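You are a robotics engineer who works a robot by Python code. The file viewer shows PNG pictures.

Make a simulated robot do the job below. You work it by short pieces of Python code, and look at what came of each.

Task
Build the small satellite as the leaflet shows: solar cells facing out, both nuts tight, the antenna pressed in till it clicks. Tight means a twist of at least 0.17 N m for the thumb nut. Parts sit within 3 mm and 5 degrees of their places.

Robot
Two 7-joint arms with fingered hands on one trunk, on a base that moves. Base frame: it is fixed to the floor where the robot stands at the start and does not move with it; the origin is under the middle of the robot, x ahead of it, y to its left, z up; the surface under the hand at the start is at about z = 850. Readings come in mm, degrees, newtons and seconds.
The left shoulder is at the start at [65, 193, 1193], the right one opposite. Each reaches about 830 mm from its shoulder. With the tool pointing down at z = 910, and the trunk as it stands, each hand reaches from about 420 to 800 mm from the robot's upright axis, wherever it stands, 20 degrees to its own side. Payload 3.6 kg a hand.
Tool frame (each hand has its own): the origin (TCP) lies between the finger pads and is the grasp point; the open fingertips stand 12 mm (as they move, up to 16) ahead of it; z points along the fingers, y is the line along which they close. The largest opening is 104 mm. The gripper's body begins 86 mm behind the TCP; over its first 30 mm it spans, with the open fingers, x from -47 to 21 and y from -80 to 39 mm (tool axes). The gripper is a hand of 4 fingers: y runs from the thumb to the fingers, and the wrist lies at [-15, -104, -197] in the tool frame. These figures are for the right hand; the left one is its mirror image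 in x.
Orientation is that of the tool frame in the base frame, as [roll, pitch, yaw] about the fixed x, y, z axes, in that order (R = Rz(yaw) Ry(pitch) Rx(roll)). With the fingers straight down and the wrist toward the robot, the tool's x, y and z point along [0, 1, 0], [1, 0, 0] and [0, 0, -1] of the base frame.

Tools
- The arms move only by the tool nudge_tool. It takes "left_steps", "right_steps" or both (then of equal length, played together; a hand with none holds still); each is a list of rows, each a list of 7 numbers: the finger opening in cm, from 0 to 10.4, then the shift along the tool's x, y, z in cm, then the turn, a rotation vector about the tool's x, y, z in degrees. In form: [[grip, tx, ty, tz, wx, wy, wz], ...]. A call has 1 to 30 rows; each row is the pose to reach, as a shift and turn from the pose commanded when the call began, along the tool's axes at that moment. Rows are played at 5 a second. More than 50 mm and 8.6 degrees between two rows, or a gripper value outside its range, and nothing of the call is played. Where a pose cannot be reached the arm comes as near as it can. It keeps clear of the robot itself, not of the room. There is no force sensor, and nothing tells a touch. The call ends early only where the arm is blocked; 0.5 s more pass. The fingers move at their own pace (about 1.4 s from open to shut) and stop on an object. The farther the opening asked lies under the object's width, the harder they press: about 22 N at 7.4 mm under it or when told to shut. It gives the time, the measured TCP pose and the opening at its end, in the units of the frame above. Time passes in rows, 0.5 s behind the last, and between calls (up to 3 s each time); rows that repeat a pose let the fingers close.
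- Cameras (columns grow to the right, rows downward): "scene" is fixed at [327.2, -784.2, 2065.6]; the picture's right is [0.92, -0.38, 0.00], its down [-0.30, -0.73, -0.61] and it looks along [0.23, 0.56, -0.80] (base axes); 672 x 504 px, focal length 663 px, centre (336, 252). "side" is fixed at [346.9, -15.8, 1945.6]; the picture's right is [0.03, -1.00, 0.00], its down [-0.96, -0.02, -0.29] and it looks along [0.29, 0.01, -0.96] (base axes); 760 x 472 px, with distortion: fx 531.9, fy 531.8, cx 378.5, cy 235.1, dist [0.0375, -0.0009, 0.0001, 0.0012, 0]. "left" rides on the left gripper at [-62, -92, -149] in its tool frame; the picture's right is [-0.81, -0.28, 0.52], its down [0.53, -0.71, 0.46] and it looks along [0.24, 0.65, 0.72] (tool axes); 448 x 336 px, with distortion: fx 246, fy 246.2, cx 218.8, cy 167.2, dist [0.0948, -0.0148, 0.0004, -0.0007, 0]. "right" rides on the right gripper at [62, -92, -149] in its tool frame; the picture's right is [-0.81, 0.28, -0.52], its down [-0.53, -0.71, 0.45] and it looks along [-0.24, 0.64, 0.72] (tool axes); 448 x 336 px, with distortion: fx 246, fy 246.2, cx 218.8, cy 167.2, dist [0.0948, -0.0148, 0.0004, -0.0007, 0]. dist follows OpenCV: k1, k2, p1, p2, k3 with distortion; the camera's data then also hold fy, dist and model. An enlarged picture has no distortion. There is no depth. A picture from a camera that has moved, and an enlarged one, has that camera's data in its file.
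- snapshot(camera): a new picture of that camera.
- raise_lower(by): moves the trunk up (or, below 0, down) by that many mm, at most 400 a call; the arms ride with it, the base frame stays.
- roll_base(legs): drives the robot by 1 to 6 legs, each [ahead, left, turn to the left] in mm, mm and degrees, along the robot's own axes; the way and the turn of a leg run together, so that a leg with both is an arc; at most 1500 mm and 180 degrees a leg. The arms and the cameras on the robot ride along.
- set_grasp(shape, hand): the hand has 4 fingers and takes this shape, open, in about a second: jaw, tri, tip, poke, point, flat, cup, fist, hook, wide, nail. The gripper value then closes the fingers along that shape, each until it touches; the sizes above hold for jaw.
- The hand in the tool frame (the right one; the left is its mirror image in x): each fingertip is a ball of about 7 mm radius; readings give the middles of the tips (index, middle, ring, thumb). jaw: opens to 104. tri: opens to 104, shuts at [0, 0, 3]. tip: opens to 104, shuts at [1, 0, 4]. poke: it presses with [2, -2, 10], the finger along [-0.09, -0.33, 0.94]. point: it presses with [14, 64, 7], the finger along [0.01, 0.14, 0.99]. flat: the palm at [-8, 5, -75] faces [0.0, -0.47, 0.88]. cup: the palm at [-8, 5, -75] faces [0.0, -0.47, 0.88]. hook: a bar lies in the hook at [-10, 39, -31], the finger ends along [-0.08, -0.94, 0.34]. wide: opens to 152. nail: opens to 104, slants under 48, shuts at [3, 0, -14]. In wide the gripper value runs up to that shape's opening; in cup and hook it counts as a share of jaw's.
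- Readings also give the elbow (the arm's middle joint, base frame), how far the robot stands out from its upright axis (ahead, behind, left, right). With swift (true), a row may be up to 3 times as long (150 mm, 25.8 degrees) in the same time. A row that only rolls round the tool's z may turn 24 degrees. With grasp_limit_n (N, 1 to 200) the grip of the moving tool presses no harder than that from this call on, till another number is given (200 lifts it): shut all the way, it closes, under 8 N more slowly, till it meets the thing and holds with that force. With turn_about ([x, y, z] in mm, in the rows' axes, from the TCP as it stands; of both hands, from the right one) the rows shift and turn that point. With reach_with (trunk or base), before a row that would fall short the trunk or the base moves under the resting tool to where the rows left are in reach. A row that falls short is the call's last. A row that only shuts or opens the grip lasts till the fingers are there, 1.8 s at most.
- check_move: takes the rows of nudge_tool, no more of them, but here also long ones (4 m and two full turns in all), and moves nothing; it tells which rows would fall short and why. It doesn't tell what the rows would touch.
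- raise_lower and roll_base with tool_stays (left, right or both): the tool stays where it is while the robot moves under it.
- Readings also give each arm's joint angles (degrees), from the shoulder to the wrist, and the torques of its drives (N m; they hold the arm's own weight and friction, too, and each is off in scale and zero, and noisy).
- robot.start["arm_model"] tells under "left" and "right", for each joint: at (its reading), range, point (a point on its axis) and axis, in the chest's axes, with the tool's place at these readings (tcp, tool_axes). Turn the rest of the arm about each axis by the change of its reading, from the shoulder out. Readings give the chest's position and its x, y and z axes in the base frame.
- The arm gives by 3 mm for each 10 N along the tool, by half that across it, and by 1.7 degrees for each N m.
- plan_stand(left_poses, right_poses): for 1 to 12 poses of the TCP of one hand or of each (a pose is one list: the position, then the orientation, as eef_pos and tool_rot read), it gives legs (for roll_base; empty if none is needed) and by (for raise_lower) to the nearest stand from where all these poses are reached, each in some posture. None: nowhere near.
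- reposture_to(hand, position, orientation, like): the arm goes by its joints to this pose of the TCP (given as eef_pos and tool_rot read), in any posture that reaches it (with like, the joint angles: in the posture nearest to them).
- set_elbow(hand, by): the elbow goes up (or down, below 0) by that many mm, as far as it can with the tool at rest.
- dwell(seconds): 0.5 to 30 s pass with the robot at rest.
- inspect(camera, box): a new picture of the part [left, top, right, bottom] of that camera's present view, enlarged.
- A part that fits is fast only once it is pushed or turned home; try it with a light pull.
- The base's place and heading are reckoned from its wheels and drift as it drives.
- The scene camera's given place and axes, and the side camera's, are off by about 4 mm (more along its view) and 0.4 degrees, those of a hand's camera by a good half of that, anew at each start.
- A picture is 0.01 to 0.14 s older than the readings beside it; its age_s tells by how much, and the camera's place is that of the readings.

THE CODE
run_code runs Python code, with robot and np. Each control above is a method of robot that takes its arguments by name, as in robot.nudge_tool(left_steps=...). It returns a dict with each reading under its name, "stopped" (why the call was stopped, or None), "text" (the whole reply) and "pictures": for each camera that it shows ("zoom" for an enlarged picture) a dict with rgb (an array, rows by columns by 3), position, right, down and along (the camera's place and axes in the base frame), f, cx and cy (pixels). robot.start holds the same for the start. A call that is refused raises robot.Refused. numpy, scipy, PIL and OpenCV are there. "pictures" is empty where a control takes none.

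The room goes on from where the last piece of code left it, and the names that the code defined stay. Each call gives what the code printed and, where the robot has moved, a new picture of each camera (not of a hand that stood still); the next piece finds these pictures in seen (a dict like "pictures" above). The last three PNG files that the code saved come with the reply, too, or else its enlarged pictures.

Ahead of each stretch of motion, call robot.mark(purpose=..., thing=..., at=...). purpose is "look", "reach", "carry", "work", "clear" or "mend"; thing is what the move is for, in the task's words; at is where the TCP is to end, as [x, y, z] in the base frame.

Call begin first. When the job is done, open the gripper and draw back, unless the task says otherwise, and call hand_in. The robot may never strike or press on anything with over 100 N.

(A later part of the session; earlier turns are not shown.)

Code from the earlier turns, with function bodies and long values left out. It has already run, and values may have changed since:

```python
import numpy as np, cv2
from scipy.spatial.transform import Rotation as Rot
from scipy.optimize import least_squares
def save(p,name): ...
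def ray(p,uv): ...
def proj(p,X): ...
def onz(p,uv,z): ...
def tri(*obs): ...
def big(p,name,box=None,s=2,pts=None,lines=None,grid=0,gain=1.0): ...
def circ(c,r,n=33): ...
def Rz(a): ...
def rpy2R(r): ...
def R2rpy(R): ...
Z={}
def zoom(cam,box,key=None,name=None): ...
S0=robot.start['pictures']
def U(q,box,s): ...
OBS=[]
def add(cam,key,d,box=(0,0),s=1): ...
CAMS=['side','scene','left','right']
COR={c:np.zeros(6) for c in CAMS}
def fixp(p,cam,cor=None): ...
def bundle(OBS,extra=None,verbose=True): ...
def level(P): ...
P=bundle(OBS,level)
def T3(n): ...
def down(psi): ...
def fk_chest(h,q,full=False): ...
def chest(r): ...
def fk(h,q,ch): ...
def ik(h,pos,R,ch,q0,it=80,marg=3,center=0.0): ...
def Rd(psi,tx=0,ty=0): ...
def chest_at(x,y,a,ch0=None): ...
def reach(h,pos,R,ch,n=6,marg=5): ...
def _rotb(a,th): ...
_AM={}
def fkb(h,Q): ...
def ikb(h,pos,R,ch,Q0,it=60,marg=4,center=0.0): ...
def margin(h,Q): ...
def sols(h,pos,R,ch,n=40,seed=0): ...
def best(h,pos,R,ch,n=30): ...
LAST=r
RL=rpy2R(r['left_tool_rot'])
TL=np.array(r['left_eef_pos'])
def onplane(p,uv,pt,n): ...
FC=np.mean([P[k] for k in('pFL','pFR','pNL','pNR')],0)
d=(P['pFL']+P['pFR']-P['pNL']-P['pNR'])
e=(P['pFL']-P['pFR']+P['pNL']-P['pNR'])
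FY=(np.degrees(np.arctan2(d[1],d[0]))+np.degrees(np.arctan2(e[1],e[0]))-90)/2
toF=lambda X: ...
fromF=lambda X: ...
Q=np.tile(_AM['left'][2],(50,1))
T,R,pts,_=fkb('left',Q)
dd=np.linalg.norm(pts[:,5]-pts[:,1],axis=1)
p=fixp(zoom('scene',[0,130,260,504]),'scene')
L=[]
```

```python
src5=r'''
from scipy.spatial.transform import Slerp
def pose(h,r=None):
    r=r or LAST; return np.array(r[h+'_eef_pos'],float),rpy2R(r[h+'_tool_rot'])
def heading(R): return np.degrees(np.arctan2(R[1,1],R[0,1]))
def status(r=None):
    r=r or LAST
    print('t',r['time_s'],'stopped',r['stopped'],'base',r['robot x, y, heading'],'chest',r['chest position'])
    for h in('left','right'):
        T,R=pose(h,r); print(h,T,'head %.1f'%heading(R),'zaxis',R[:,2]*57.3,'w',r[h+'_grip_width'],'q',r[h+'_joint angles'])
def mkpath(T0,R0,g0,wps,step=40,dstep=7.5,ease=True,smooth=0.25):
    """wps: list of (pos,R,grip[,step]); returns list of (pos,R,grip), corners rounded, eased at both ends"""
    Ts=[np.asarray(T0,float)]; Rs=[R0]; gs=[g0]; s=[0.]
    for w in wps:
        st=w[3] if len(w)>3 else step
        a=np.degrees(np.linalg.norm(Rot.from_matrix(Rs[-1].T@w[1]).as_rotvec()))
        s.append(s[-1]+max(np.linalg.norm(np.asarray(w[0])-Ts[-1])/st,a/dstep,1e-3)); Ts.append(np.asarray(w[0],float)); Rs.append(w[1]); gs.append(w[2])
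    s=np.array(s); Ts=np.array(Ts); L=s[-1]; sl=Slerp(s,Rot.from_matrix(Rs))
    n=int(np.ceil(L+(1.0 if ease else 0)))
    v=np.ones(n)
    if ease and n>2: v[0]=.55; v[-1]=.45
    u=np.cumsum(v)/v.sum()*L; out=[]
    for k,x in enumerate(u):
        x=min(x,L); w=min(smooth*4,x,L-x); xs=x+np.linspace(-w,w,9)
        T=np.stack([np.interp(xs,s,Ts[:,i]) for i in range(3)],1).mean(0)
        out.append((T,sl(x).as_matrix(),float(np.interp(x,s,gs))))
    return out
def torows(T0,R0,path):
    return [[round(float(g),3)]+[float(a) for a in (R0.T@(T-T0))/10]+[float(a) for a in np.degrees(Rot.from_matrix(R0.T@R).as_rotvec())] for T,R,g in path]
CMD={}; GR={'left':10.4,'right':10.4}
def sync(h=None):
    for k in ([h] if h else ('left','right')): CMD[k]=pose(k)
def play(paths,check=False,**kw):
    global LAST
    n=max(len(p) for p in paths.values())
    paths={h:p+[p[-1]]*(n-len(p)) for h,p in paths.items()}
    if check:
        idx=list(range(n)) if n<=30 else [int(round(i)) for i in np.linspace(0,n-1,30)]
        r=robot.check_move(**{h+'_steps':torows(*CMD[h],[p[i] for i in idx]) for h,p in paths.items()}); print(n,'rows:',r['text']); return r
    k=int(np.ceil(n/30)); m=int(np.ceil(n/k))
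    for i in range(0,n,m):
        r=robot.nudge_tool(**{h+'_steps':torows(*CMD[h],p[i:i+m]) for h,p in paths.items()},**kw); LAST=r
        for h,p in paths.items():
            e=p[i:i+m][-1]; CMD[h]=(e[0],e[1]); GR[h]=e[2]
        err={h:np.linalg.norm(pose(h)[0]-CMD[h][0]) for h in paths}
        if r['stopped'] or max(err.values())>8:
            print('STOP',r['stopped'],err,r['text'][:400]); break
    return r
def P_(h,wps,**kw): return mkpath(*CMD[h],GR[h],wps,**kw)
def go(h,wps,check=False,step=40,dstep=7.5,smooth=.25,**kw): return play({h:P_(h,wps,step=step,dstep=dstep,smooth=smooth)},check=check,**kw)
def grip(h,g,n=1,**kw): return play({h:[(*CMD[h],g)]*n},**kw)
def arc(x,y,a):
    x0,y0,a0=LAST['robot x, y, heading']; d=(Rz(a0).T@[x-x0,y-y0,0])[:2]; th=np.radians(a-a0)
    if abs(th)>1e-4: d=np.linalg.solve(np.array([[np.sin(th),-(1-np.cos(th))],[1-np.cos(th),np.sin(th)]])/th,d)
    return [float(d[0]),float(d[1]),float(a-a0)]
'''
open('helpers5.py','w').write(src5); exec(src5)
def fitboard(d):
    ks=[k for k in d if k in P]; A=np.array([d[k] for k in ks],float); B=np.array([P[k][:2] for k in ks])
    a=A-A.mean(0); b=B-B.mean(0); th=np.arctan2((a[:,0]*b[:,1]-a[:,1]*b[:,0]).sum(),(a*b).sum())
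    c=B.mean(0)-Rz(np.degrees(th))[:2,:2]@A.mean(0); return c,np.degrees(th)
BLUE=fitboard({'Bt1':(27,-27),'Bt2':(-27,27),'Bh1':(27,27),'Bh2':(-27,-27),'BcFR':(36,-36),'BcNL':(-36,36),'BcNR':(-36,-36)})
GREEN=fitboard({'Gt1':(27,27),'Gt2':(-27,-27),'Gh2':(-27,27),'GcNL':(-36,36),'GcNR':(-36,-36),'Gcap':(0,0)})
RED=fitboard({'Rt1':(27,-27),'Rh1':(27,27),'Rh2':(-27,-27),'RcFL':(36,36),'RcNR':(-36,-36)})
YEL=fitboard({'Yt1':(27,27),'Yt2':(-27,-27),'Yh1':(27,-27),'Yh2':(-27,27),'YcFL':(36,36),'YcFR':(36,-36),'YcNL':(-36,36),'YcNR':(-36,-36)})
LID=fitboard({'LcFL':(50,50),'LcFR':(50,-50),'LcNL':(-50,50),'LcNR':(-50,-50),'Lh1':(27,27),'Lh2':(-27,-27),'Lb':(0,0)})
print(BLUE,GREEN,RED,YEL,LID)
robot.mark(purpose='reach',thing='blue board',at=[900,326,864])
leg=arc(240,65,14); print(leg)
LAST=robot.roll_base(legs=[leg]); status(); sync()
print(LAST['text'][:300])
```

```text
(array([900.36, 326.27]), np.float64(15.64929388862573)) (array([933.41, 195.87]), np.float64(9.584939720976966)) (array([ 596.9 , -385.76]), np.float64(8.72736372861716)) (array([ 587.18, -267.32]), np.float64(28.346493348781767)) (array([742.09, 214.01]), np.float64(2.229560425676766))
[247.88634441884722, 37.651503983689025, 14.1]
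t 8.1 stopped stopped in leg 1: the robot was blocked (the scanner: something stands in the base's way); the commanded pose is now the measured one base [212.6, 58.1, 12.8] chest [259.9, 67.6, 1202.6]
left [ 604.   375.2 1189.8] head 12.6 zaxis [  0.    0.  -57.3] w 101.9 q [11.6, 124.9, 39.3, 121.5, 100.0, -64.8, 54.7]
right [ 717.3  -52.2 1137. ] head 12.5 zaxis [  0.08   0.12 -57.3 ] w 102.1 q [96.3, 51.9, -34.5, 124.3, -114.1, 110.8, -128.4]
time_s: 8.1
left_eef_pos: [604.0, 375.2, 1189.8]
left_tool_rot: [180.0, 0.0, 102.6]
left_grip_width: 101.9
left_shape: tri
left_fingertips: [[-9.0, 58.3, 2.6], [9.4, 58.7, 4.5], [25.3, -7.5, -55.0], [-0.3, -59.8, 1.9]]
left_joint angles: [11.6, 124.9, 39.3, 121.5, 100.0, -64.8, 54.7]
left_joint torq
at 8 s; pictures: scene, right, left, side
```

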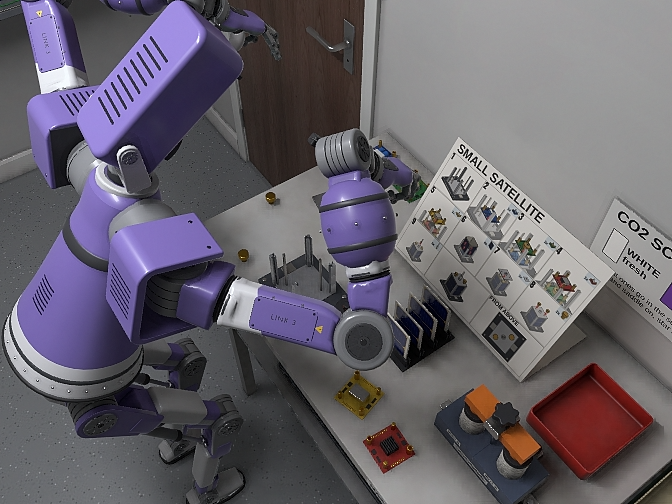

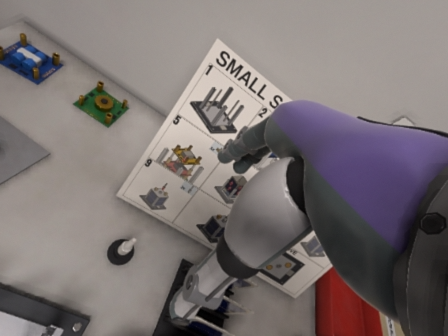

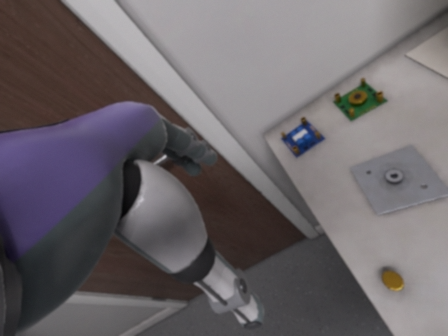

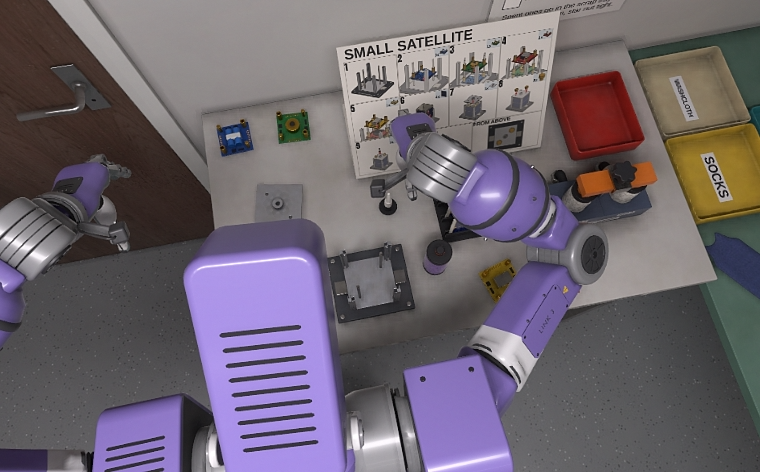

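```python
ch=chest(LAST)
def wd(h,pos,R,ch): return np.linalg.norm(np.array(pos)+R@[15 if h=='left' else -15,-104,-197]-(ch[0]+ch[1]@[20,192.6 if h=='left' else -192.6,0]))
print(wd('left',[900,326,864],Rd(15.7),ch),wd('right',[933,196,864],Rd(9.6),ch),wd('right',[933,196,864],Rd(20),ch))
go('left',[([880,326,950],Rd(15.7),5.6),([900,326,864],Rd(15.7),5.6)],check=True)
go('right',[([900,190,960],Rd(9.6),5.6),([933,196,864],Rd(9.6),5.6)],check=True)
allp=np.array([P[k] for k in P])
Z['a']=zoom('left',[270,70,448,225]); Z['b']=zoom('right',[0,20,145,135])
big(fixp(Z['a'],'left'),'z1.png',s=2.8,pts=allp,gain=1.3,grid=50)
big(fixp(Z['b'],'right'),'z2.png',s=2.8,pts=allp,gain=1.3,grid=50)
```

```text
577.9426973282417 600.3065738799538 598.7894764807622
13 rows: left hand would fall short: row 9, 10, 11, 12, 13 (row 9: joint 1, 2 at its end (1 is at the shoulder); short by 21.0 mm and 0.0 degrees; another posture of the arm reaches the last pose; with reach_with the robot looks for a place from which the rows are in reach)
left fingertips at the last pose, as now bent (base frame): [[959.0, 332.0, 860.0], [955.0, 349.0, 859.0], [887.0, 347.0, 918.0], [843.0, 309.0, 861.0]]
13 rows: every row is in reach
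right fingertips at the last pose, as now bent (base frame): [[989.0, 214.0, 860.0], [993.0, 196.0, 859.0], [930.0, 170.0, 918.0], [874.0, 185.0, 861.0]]
at 8 s; pictures: scene, side, z1.png, z2.png
```

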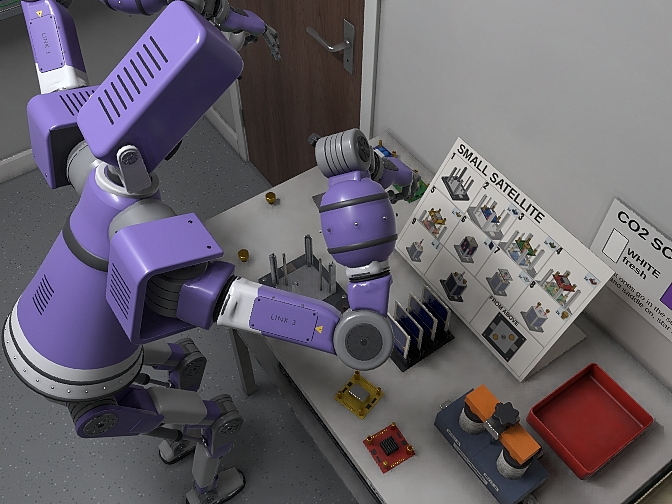

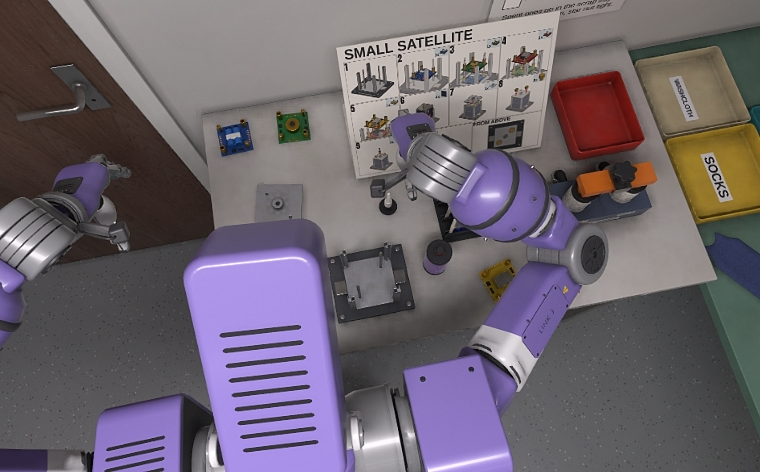

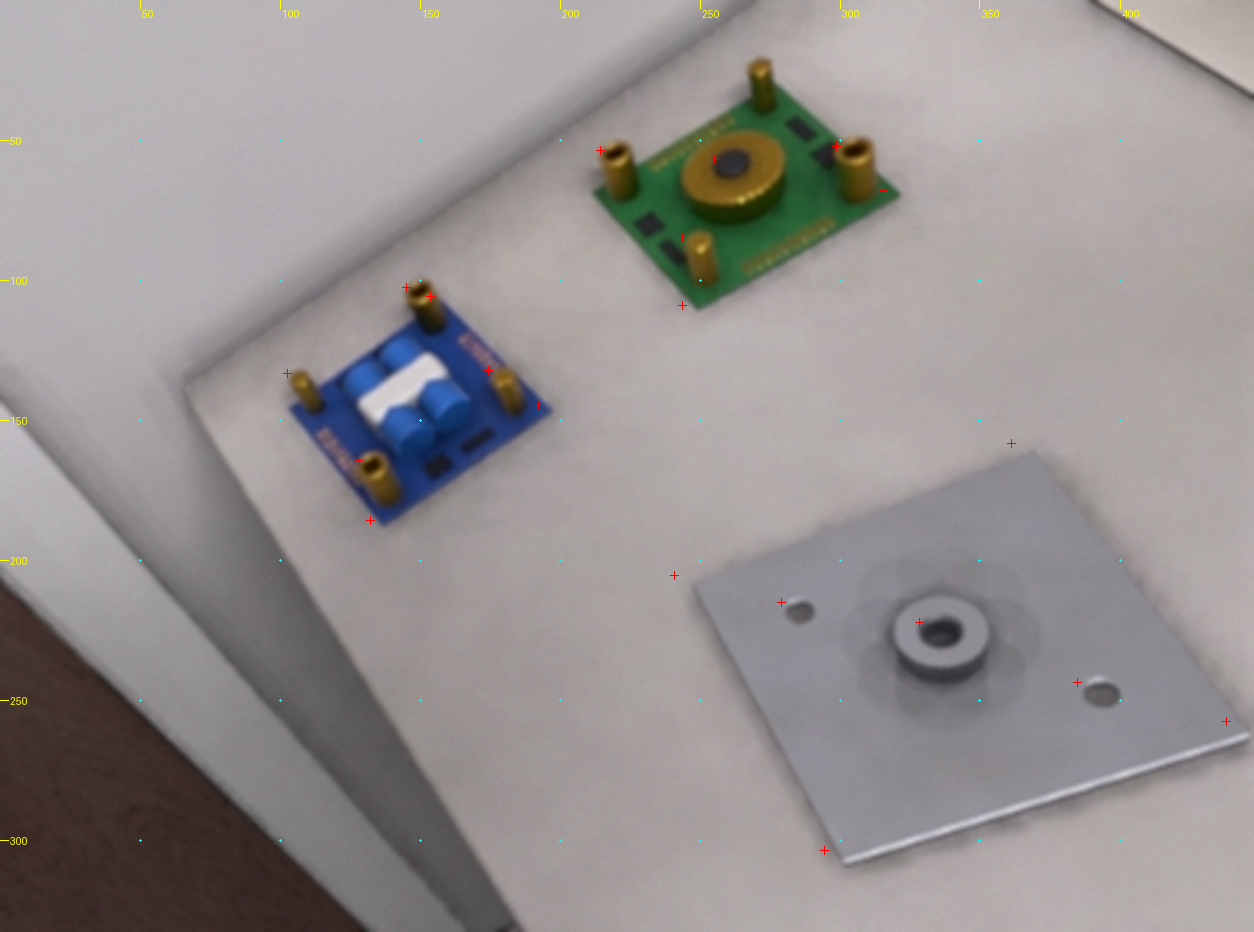

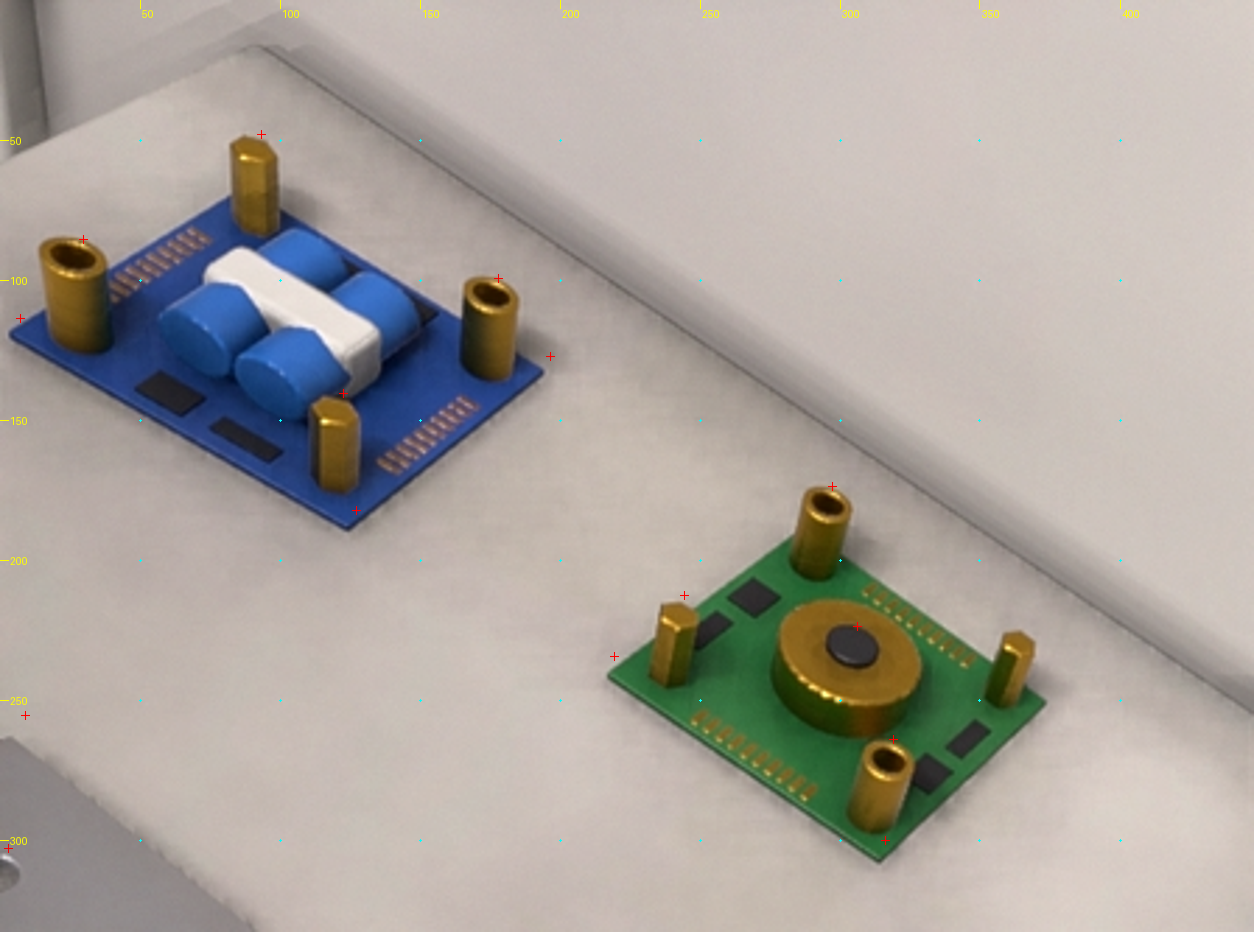

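```python
add('left','a',{'Bt1':(419,290),'Bt2':(372,463),'Bh1':(301,379),'Bh2':(505,377),'BcNL':(383,525),'BcNR':(551,410),'Gt1':(614,152),'Gt2':(854,149),'Gh2':(700,241),'Gcap':(731,161),'GcNL':(699,309),'GcNR':(901,194),'LcFL':(694,585),'LcFR':(1032,451),'LcNL':(844,860),'Lh1':(798,610),'Lh2':(1101,692),'Lb':(941,631)},(0,0),2.8)
add('right','b',{'Bt1':(491,294),'Bt2':(72,256),'Bh1':(253,149),'Bh2':(333,410),'BcNL':(9,333),'BcNR':(349,528),'BcFR':(543,371),'Gt1':(827,503),'Gt2':(888,760),'Gh2':(678,614),'Gcap':(853,644),'GcNL':(608,675),'GcNR':(880,860)},(0,0),2.8)
Z['a']['stand']=1; Z['b']['stand']=1
src6=r'''
STAND={0:np.zeros(6)}; CUR=0; PIV=np.array([600.,0,900])
def stR(s): return Rot.from_rotvec(np.radians(s[3:])).as_matrix()
def w2b(X,s=None):
    s=STAND[CUR] if s is None else s; return (np.asarray(X,float)-PIV)@stR(s).T+PIV+s[:3]
def b2w(X,s=None):
    s=STAND[CUR] if s is None else s; return (np.asarray(X,float)-PIV-s[:3])@stR(s)+PIV
def Rw2b(R): return stR(STAND[CUR])@R
def Rb2w(R): return stR(STAND[CUR]).T@R
def wp(p,cam,cor=None,s=None):
    q=fixp(p,cam,cor)
    if cam in('left','right'):
        s=STAND[p.get('stand',0)] if s is None else s
        q['position']=b2w(q['position'],s)
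        for k in('right','down','along'): q[k]=stR(s).T@q[k]
    return q
def zoom(cam,box,key=None,name=None):
    p=robot.inspect(camera=cam,box=[int(b) for b in box])['pictures']['zoom']; p['stand']=CUR; p['cam']=cam
    if key: Z[key]=p
    if name: save(p,name)
    return p
def bundle2(OBS,extra=None,verbose=True):
    global P
    cnt={}
    for o in OBS: cnt[o[0]]=cnt.get(o[0],0)+1
    names=sorted(n for n in cnt if cnt[n]>1); obs=[o for o in OBS if cnt[o[0]]>1]; ix={n:i for i,n in enumerate(names)}
    X0=np.array([P[n] if n in P else tri(*[(wp(o[2],o[1]),o[3]) for o in obs if o[0]==n])[0] for n in names])
    sig={'side':[3,3,5,.3,.3,.3],'scene':[3,3,5,.3,.3,.3],'left':[1.7,1.7,2.5,.2,.2,.2],'right':[1.7,1.7,2.5,.2,.2,.2]}
    groups={}
    for o in obs: groups.setdefault(id(o[2]),[]).append(o)
    sk=[k for k in STAND if k>0]; n0=24+6*len(sk)
    def res(x):
        C={c:x[6*i:6*i+6] for i,c in enumerate(CAMS)}; S={k:x[24+6*i:30+6*i] for i,k in enumerate(sk)}; S[0]=np.zeros(6); X=x[n0:].reshape(-1,3); r=[]
        for g in groups.values():
            p=wp(g[0][2],g[0][1],C[g[0][1]],S[g[0][2].get('stand',0)])
            r.append(((proj(p,X[[ix[o[0]] for o in g]])-np.array([o[3] for o in g]))/0.7).ravel())
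        for c in CAMS: r.append(C[c]/np.array(sig[c]))
        for k in sk: r.append(S[k]/np.array([15,15,1.0,.08,.08,1]))
        if extra: r.append(np.array(extra({n:X[ix[n]] for n in names})))
        return np.concatenate(r)
    s=least_squares(res,np.r_[np.concatenate([COR[c] for c in CAMS]+[STAND[k] for k in sk]),X0.ravel()],loss='soft_l1',x_scale='jac',max_nfev=40)
    for i,c in enumerate(CAMS): COR[c]=s.x[6*i:6*i+6]
    for i,k in enumerate(sk): STAND[k]=s.x[24+6*i:30+6*i]
    X=s.x[n0:].reshape(-1,3); P.update({n:X[ix[n]] for n in names})
    if verbose: print('cost',s.cost,len(s.fun)); print(COR); print(STAND)
'''
open('helpers6.py','w').write(src6); exec(src6)
STAND[1]=np.zeros(6); CUR=1
bundle2(OBS,level)
for k in ('Bt1','Bt2','Gcap','rA','rB'): print(k,P[k],w2b(P[k]))
Q=sols('left',w2b([900,326,930]),Rd(15.7),ch,60); print(np.round(Q[::3]))
Q=sols('left',w2b([900,326,864]),Rd(15.7),ch,60); print(np.round(Q[::3]))
```

```text
cost 48.12263721001845 442
{'side': array([ 0.77, -0.18, -2.47, -0.07, -0.06, -0.05]), 'scene': array([-2.41, -1.23,  1.14,  0.24, -0.09, -0.27]), 'left': array([0.14, 0.57, 1.24, 0.03, 0.08, 0.41]), 'right': array([ 0.96, -0.18,  0.56, -0.06, -0.16, -0.15])}
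{0: array([0., 0., 0., 0., 0., 0.]), 1: array([-5.13, -2.99,  0.31,  0.01, -0.  , -0.1 ])}
Bt1 [933.45 306.98 874.03] [928.86 303.41 874.42]
Bt2 [866.55 344.52 874.13] [862.03 341.07 874.53]
Gcap [933.2  195.47 867.9 ] [928.42 191.9  868.27]
rA [606.28 -13.37 977.5 ] [601.13 -16.39 977.81]
rB [541.53  27.44 977.14] [536.44  24.54 977.45]
[[ 108.   19.  -88.   54.   58.  -58.   48.]
 [ 107.   18.  -86.   54.   57.  -59.   47.]
 [ 106.   18.  -82.   54.   54.  -60.   46.]
 [ 114.   18. -101.   54. -113.   53. -129.]
 [ 114.   18. -102.   54. -112.   52. -129.]
 [ 101.   17.  -70.   54.   46.  -64.   42.]
 [  95.   14.  -55.   54.   35.  -69.   36.]
 [  85.    2.  -21.   54.    8.  -75.   20.]]
[[ 102.   16.  -88.   48.   55.  -51.   48.]
 [ 101.   16.  -85.   48.   52.  -52.   47.]
 [ 100.   15.  -83.   48.   51.  -53.   46.]
 [  98.   15.  -78.   48.   47.  -54.   44.]
 [ 108.   15. -103.   48. -115.   46. -128.]
 [  96.   15.  -73.   48.   44.  -56.   43.]
 [  89.   11.  -54.   48.   30.  -61.   35.]
 [  81.   -0.  -18.   48.    4.  -65.   19.]
 [ 121.  -22.  142.   48.   60.   22.  162.]
 [ 121.  -22.  142.   48. -120.  -22.  -18.]
 [ 121.  -22.  142.   48. -120.  -22.  -18.]
 [ 121.  -22.  142.   48. -120.  -22.  -18.]]
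at 8 s; pictures: none, as the robot has not moved
```

```python
q0=np.array(LAST['left_joint angles'])
def simj(h,q0,q1,ch,n=9):
    for t in np.linspace(0,1,n):
        T,R,pts,_=fk(h,q0+(q1-q0)*t,ch); print('%.2f'%t,'tcp',T.round(),'z',R[:,2],'elbow',pts[3].round(),'wrist',pts[5].round())
tgt=np.array([800,325,1010.])
Q=sols('left',tgt,Rd(15.7),ch,80); Q=Q[np.argsort(np.abs(Q-q0).max(1))]; print(np.round(Q[:30:3]))
q1=ikb('left',tgt,Rd(15.7),ch,[95,35,-85,90,70,-80,50])[0][0]; print(q1)
simj('left',q0,q1,ch)
```

```text
[[ -45.  146.   64.   91.   71.  -57.   69.]
 [ -45.  146.   64.   91.   71.  -57.   69.]
 [ -45.  146.   64.   91.   71.  -57.   69.]
 [  95.   31.  -56.   91.   42.  -88.   48.]
 [ 102.   35.  -67.   91.   48.  -83.   54.]
 [ 105.   36.  -71.   91.   51.  -81.   55.]
 [  77.    9.  -19.   91.   11. -102.   22.]
 [  76.    6.  -16.   91.    8. -102.   18.]
 [ 111.   37.  -81.   91.   55.  -76.   59.]
 [ 113.   37.  -83.   91.   56.  -75.   60.]]
[110.18  36.71 -79.07  90.94  54.34 -77.08  58.23]
0.00 tcp [ 605.  375. 1190.] z [ 0. -0. -1.] elbow [ 251.  514. 1376.] wrist [ 500.  367. 1387.]
0.12 tcp [ 597.  468. 1191.] z [ 0.1  -0.09 -0.99] elbow [ 206.  540. 1330.] wrist [ 478.  453. 1379.]
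0.25 tcp [ 588.  532. 1160.] z [ 0.16 -0.19 -0.97] elbow [ 185.  559. 1272.] wrist [ 462.  520. 1345.]
0.38 tcp [ 596.  558. 1110.] z [ 0.19 -0.29 -0.94] elbow [ 192.  569. 1212.] wrist [ 469.  559. 1294.]
0.50 tcp [ 626.  545. 1056.] z [ 0.17 -0.37 -0.91] elbow [ 225.  571. 1161.] wrist [ 503.  564. 1242.]
0.62 tcp [ 670.  502. 1015.] z [ 0.11 -0.41 -0.9 ] elbow [ 278.  563. 1128.] wrist [ 556.  534. 1204.]
0.75 tcp [719. 440. 994.] z [ 0.04 -0.37 -0.93] elbow [ 342.  545. 1118.] wrist [ 614.  476. 1189.]
0.88 tcp [763. 377. 993.] z [-0.02 -0.24 -0.97] elbow [ 406.  516. 1134.] wrist [ 664.  397. 1192.]
1.00 tcp [ 800.  325. 1010.] z [ 0. -0. -1.] elbow [ 461.  477. 1172.] wrist [ 695.  311. 1207.]
at 8 s; pictures: none, as the robot has not moved
```

```python
print('handle',tri((wp(S0['side'],'side'),(18,117)),(wp(S0['scene'],'scene'),(307,30))),tri((wp(S0['side'],'side'),(80,105)),(wp(S0['scene'],'scene'),(335,50))))
BLUE=fitboard({'Bt1':(27,-27),'Bt2':(-27,27),'Bh1':(27,27),'Bh2':(-27,-27),'BcFR':(36,-36),'BcNL':(-36,36),'BcNR':(-36,-36)})
GREEN=fitboard({'Gt1':(27,27),'Gt2':(-27,-27),'Gh2':(-27,27),'GcNL':(-36,36),'GcNR':(-36,-36),'Gcap':(0,0)})
bl=w2b([*BLUE[0],864]); print(bl,BLUE)
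robot.mark(purpose='reach',thing='blue board',at=bl.tolist())
LAST=robot.reposture_to(hand='left',position=[800,320,1020],orientation=down(15.6),like=[float(a) for a in q1]); status(); sync()
if not LAST['stopped']:
    go('left',[(bl+[0,0,45],Rd(15.6),5.6)],check=True)
```

```text
handle (array([ 848.58,  695.64, 1012.96]), [2.49, 2.49]) (array([ 882.96,  585.31, 1011.26]), [0.15, 0.15])
[895.39 322.2  864.4 ] (array([899.94, 325.72]), np.float64(15.685429124834029))
t 11.6 stopped None base [212.6, 58.1, 12.8] chest [258.8, 66.6, 1201.4]
left [ 799.7  319.2 1019.6] head 15.7 zaxis [ -0.2    0.36 -57.3 ] w 101.9 q [108.9, 35.4, -74.9, 90.7, 53.2, -80.5, 56.7]
right [ 717.4  -52.1 1137.1] head 12.5 zaxis [  0.08   0.12 -57.3 ] w 102.1 q [96.4, 51.8, -34.4, 124.3, -114.1, 111.0, -128.5]
5 rows: every row is in reach
left fingertips at the last pose, as now bent (base frame): [[954.0, 329.0, 907.0], [951.0, 347.0, 906.0], [882.0, 345.0, 965.0], [838.0, 306.0, 908.0]]
at 12 s; pictures: scene, left, side
```

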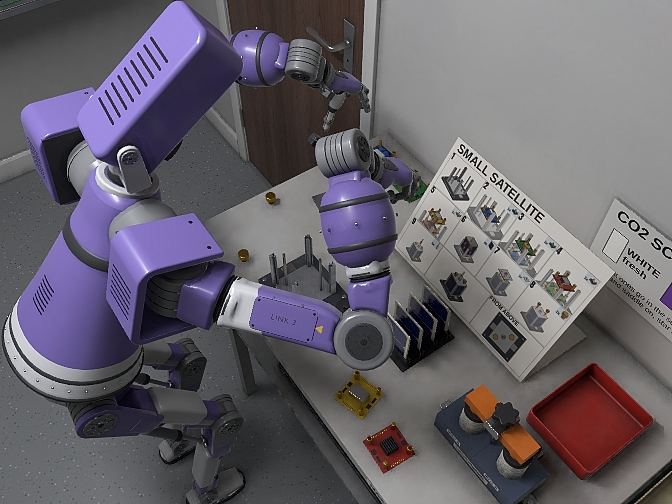

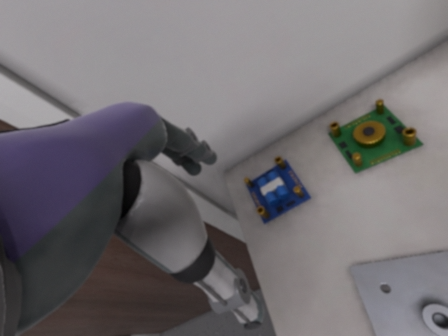

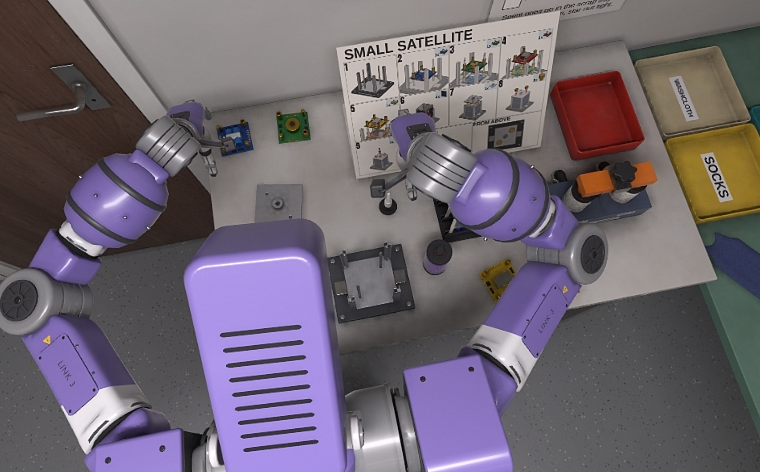

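```python
CMD['left']=(np.array([800,320,1020.]),Rd(15.6))
go('left',[(bl+[-12,-3,70],Rd(15.6),5.6,30),(bl+[0,0,32],Rd(15.6),5.6,20)]); status(); print(LAST['left_fingertips'])
src7=r'''
def sq(h,z): return np.array([[h,h,z],[h,-h,z],[-h,-h,z],[-h,h,z],[h,h,z]],float)
def board_model(tubes=+1):
    # board frame: origin bottom centre; tubes=+1: tubes at (27,27),(-27,-27); -1: (27,-27),(-27,27)
    L=[sq(36,2)]
    for s in(1,-1):
        L.append(circ([27*s,27*s*tubes,25],6)); L.append(circ([27*s,27*s*tubes,25],4)); L.append(circ([27*s,-27*s*tubes,25],4.3))
    return L
def place(L,c,R): return [l@R.T+c for l in L]
def tipsw(h):
    T,R=pose(h); return b2w(T+np.array(LAST[h+'_fingertips'])@R.T)
def view(cam,X,half,key=None):
    """zoom on world point X, half = half width in mm"""
    s=robot.snapshot(camera=cam)['pictures'][cam]; s['stand']=CUR; p=wp(s,cam)
    uv=proj(p,X)[0]; d=(np.asarray(X)-p['position'])@p['along']; r=half*p['f']/d; H,W=s['rgb'].shape[:2]
    rv=r*H/W
    box=[max(0,uv[0]-r),max(0,uv[1]-rv),min(W,uv[0]+r),min(H,uv[1]+rv)]
    return zoom(cam,np.round(box),key)
'''
open('helpers7.py','w').write(src7); exec(src7)
p=view('left',[*BLUE[0],865],85,'a')
big(wp(p,'left'),'z1.png',s=2.8,lines=place(board_model(-1),np.array([*BLUE[0],849]),Rz(BLUE[1])),pts=tipsw('left'),gain=1.3,grid=50)
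p=view('side',[*BLUE[0],865],110,'b')
big(wp(p,'side'),'z2.png',s=1.6,lines=place(board_model(-1),np.array([*BLUE[0],849]),Rz(BLUE[1])),pts=tipsw('left'),gain=1.3,grid=50)
```

```text
t 13.5 stopped None base [212.6, 58.1, 12.8] chest [260.0, 66.4, 1202.3]
left [894.4 323.2 896.8] head 15.7 zaxis [ -0.18   0.26 -57.3 ] w 54.0 q [100.9, 17.0, -77.9, 51.7, 48.8, -58.5, 44.6]
right [ 717.3  -52.  1137.1] head 12.5 zaxis [  0.08   0.12 -57.3 ] w 102.1 q [96.6, 51.8, -34.4, 124.2, -114.1, 111.1, -128.5]
[[-9.5, 33.8, 4.6], [8.6, 34.5, 3.9], [25.3, -7.2, -56.0], [-0.4, -34.4, 2.8]]
at 14 s; pictures: scene, left, side, z1.png, z2.png
```

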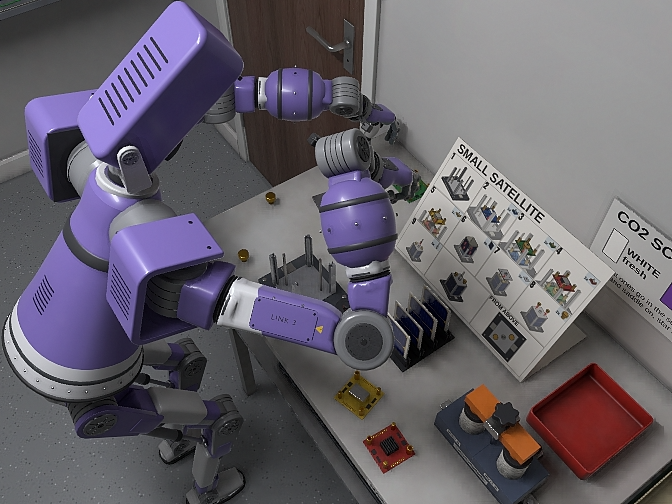

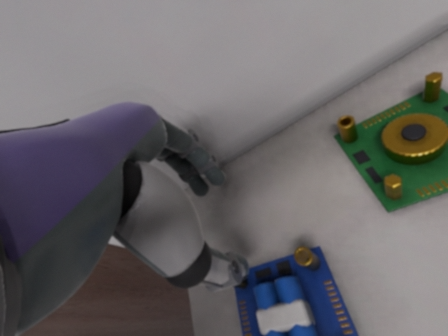

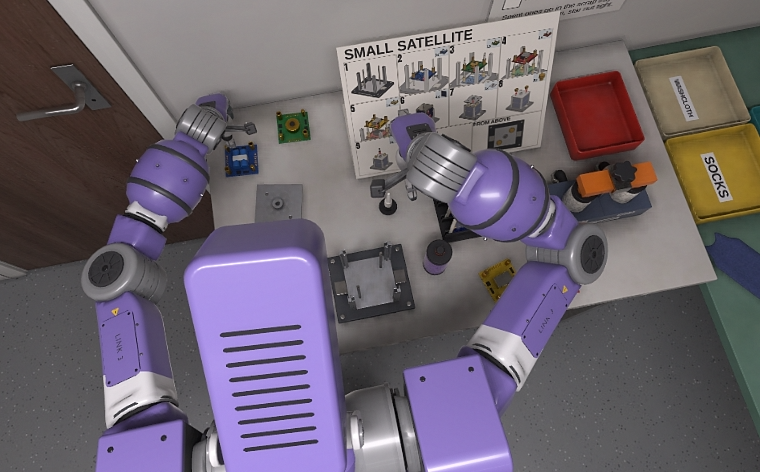

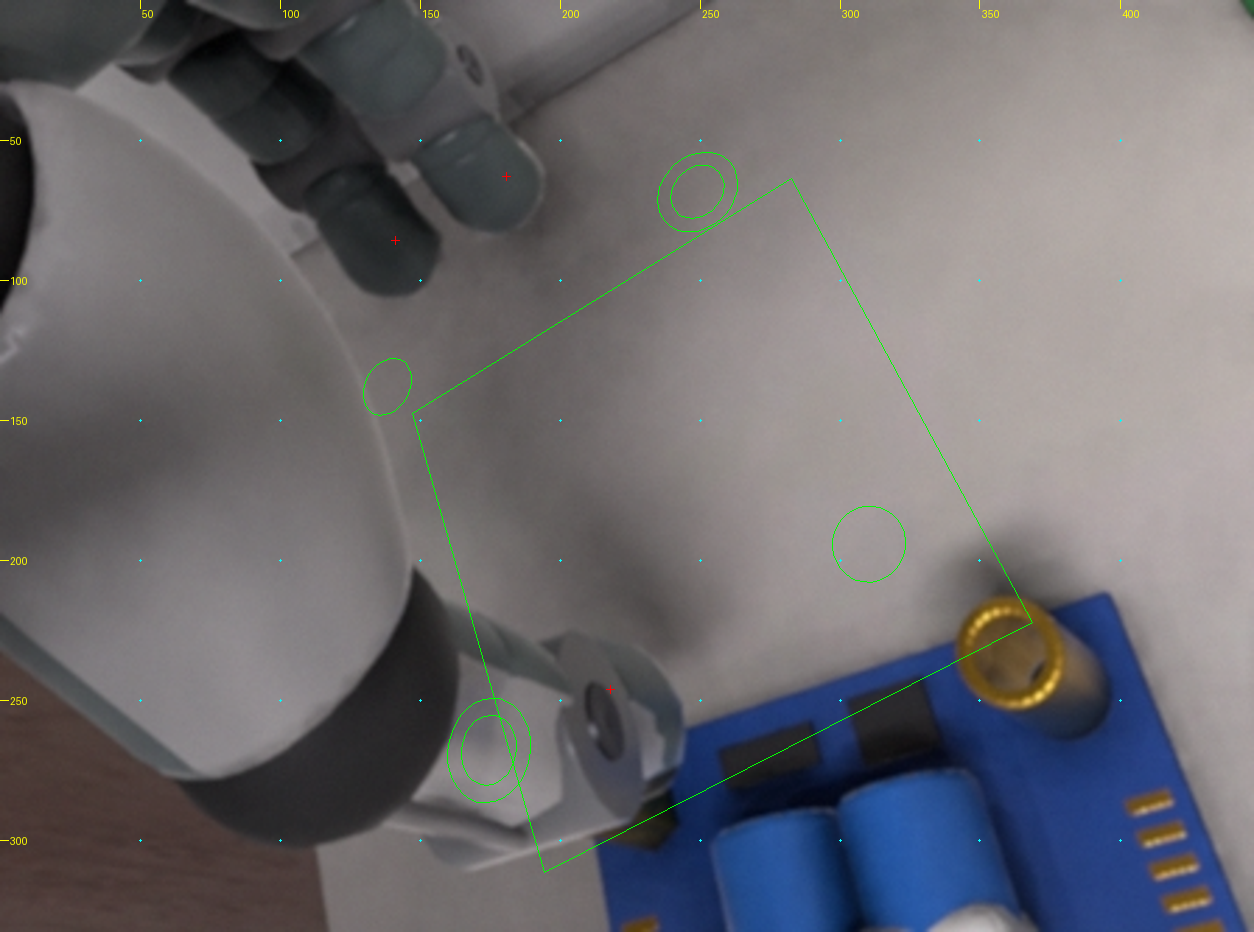

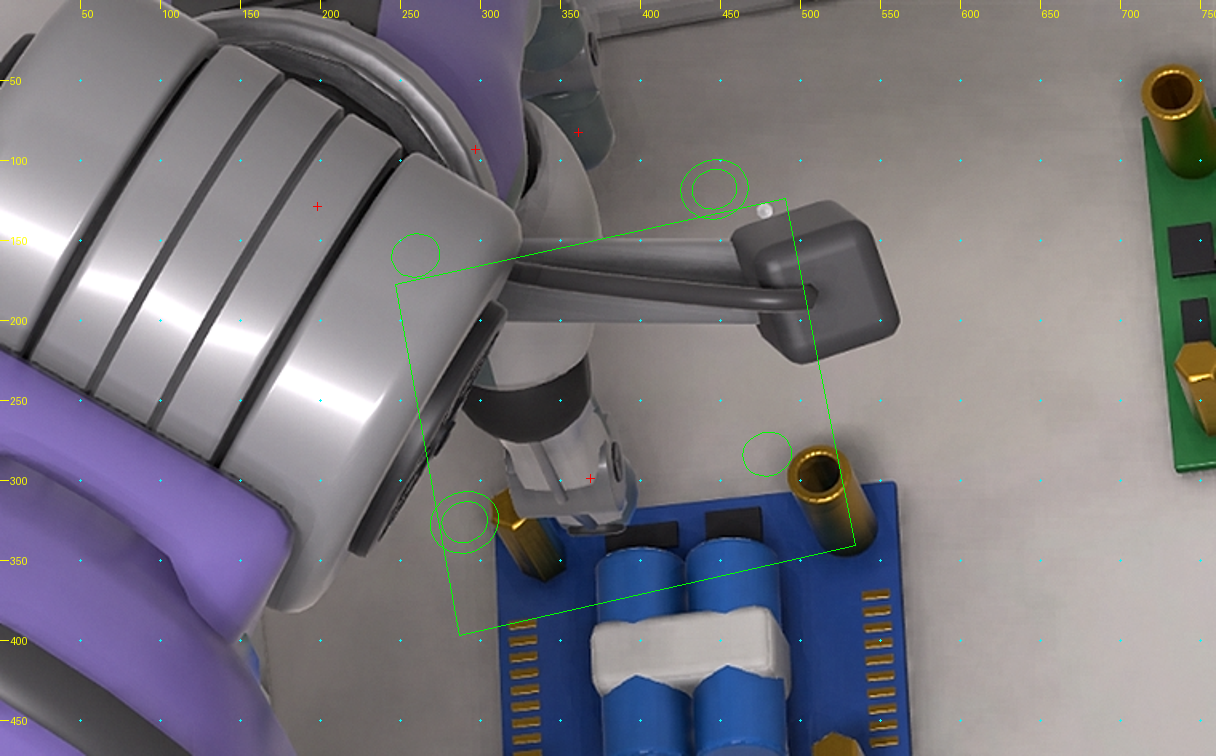

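```python
p=view('side',[838,305,860],75,'a')
big(wp(p,'side'),'z1.png',s=1.6,gain=1.3,grid=50)
s=robot.snapshot(camera='side')['pictures']['side']
big(wp(s,'side'),'z2.png',box=(190,80,620,350),s=3,pts=np.array([P[k] for k in P]),gain=1.2)
p=zoom('left',[215,225,375,336],'b'); big(wp(p,'left'),'z3.png',s=2.4,gain=1.3,grid=50)
```

```text
at 14 s; pictures: z1.png, z2.png, z3.png
```

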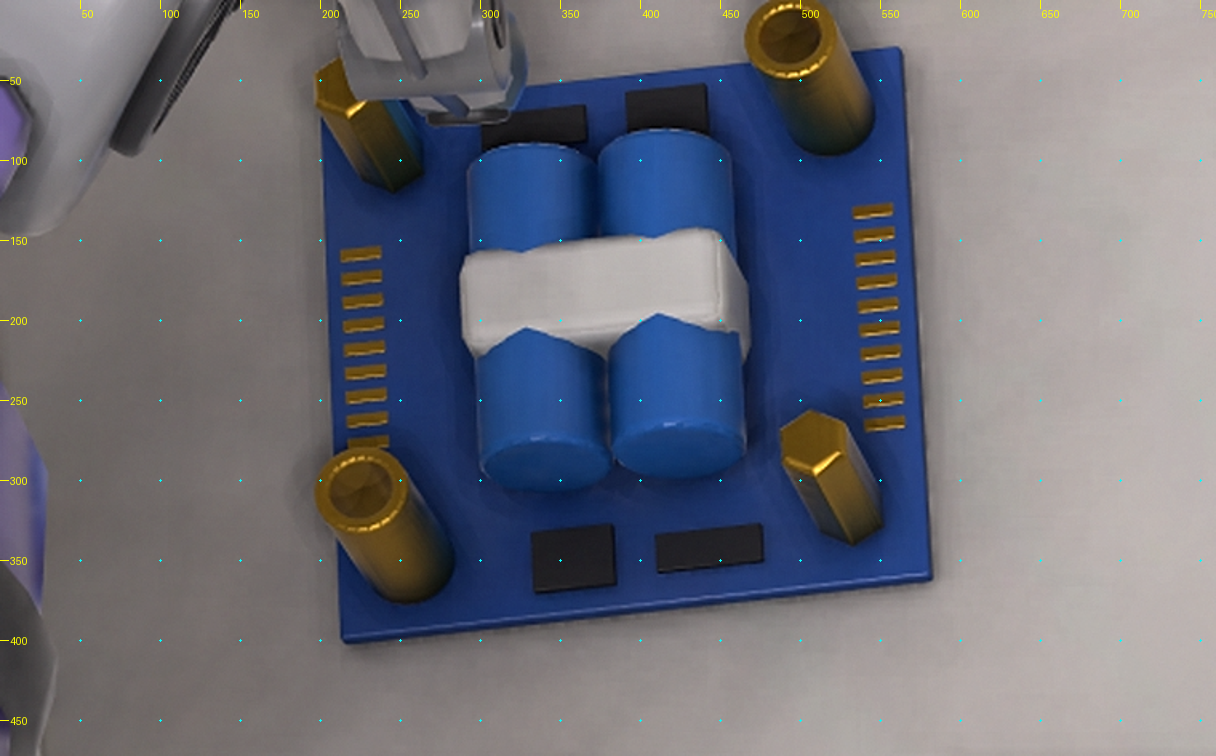

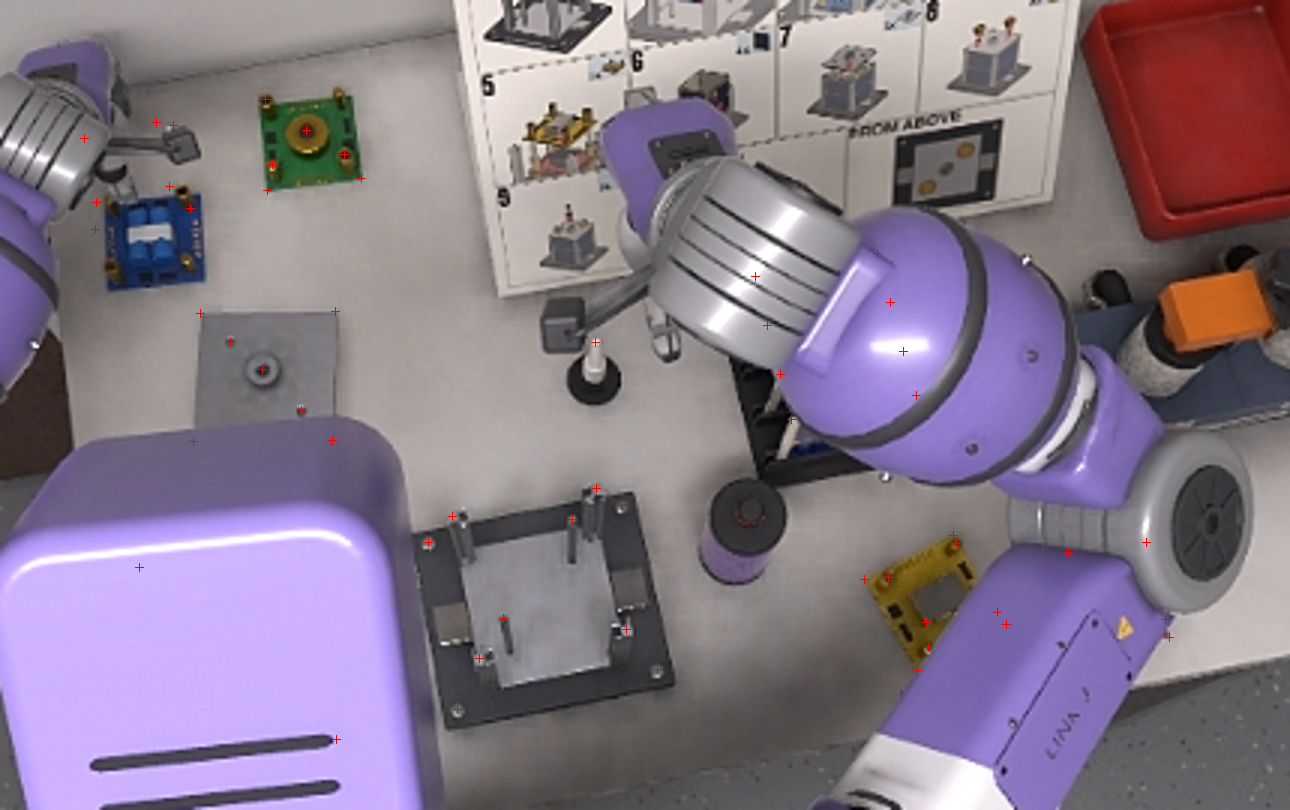

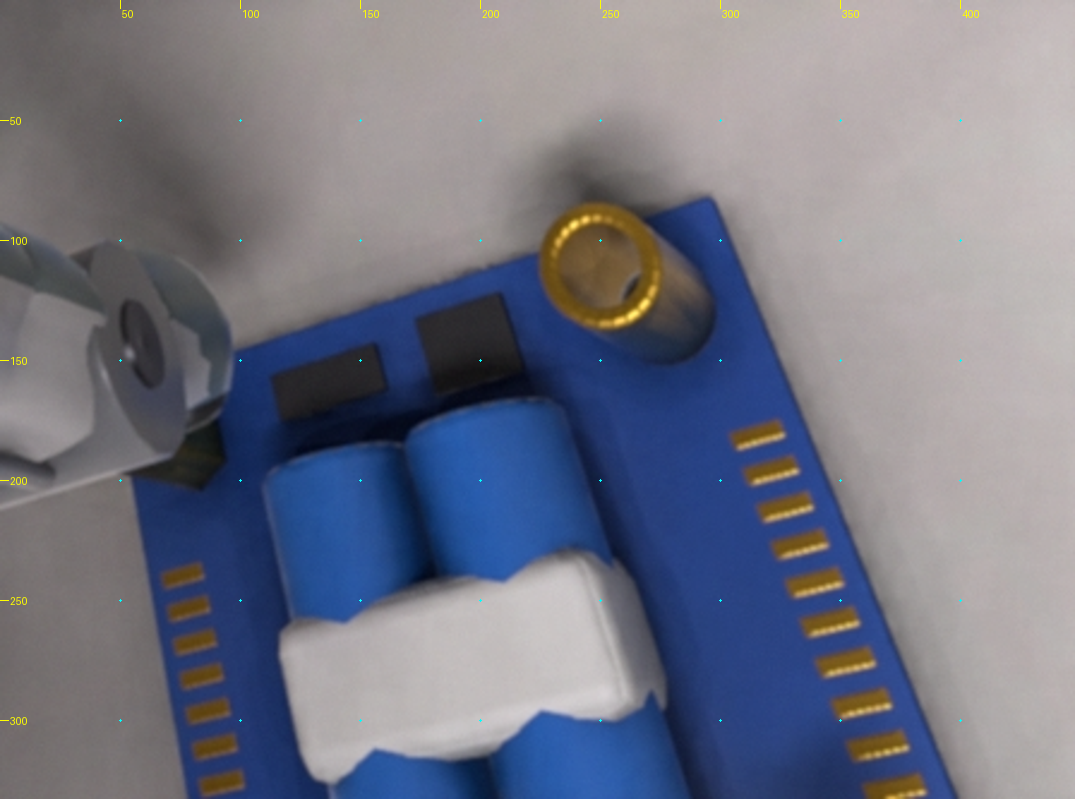

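```python
src8=r'''
def fitpose(obs,c0,R0,sig=(50,50,50,20,20,20),pix=0.7,verbose=True):
    """obs: list of (model point, world-camera dict, uv). prior around (c0,R0) in world axes"""
    c0=np.asarray(c0,float)
    def res(x):
        R=Rot.from_rotvec(np.radians(x[3:])).as_matrix()@R0
        return np.concatenate([(proj(p,c0+x[:3]+R@np.asarray(m,float))[0]-uv)/pix for m,p,uv in obs]+[x/np.array(sig)])
    s=least_squares(res,np.zeros(6)); x=s.x
    R=Rot.from_rotvec(np.radians(x[3:])).as_matrix()@R0
    if verbose: print('fit',c0+x[:3],'rpy',R2rpy(R),'res px',np.round(np.hypot(*(s.fun[:-6].reshape(-1,2).T))*pix,1),'sd',np.sqrt(np.diag(np.linalg.inv(s.jac.T@s.jac))))
    return c0+x[:3],R
def ob(key,cam,d,box=(0,0),s=1):
    p=wp(Z[key],cam); return [(m,p,np.array(U(uv,box,s))) for m,uv in d]
'''
open('helpers8.py','w').write(src8); exec(src8)
o=ob('a','side',[((36,-36,2),(901,47)),((-36,-36,2),(932,577)),((-36,36,2),(342,639)),((27,-27,25),(790,38)),((-27,27,25),(361,490)),((-27,-27,25),(813,441))],s=1.6)
cB,RB=fitpose(o,[838,305,849],Rz(8),sig=(50,50,.2,.05,.05,20))
o2=ob('b','left',[((36,-36,2),(711,197)),((27,-27,25),(601,266))],s=2.4)
fitpose(o2,cB,RB,sig=(50,50,.2,.05,.05,.3))
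yb=R2rpy(RB)[2]; bl=w2b([cB[0],cB[1],864.5]); print(bl,yb)
robot.mark(purpose='reach',thing='blue board',at=bl.tolist())
go('left',[(CMD['left'][0]*.5+bl*.5+[0,0,22],Rd((yb+15.6)/2),5.6,22),(bl+[0,0,27],Rd(yb),5.6,22)]); status()
p=view('left',cB+[0,0,15],75,'a')
big(wp(p,'left'),'z1.png',s=2.8,lines=place(board_model(-1),cB,RB),pts=tipsw('left'),gain=1.3,grid=50)
```

```text
fit [846.99 305.64 849.01] rpy [ 0.01 -0.02  8.25] res px [0.7 0.4 1.3 0.8 1.1 1. ] sd [0.11 0.08 0.2  0.05 0.05 0.08]
fit [836.16 302.39 849.  ] rpy [ 0.01 -0.01  8.23] res px [0.5 0.4] sd [0.18 0.22 0.2  0.05 0.05 0.29]
[842.4  302.23 864.89] 8.245241580813673
t 14.9 stopped None base [212.6, 58.1, 12.8] chest [260.0, 66.3, 1202.8]
left [842.7 301.8 892. ] head 8.2 zaxis [  0.18   0.13 -57.3 ] w 55.1 q [98.2, 27.8, -79.5, 74.7, 47.0, -61.0, 49.3]
right [ 717.4  -52.3 1137. ] head 12.5 zaxis [ -0.02   0.1  -57.3 ] w 102.1 q [96.4, 51.8, -34.4, 124.3, -114.1, 111.0, -128.5]
at 15 s; pictures: scene, left, side, z1.png
```

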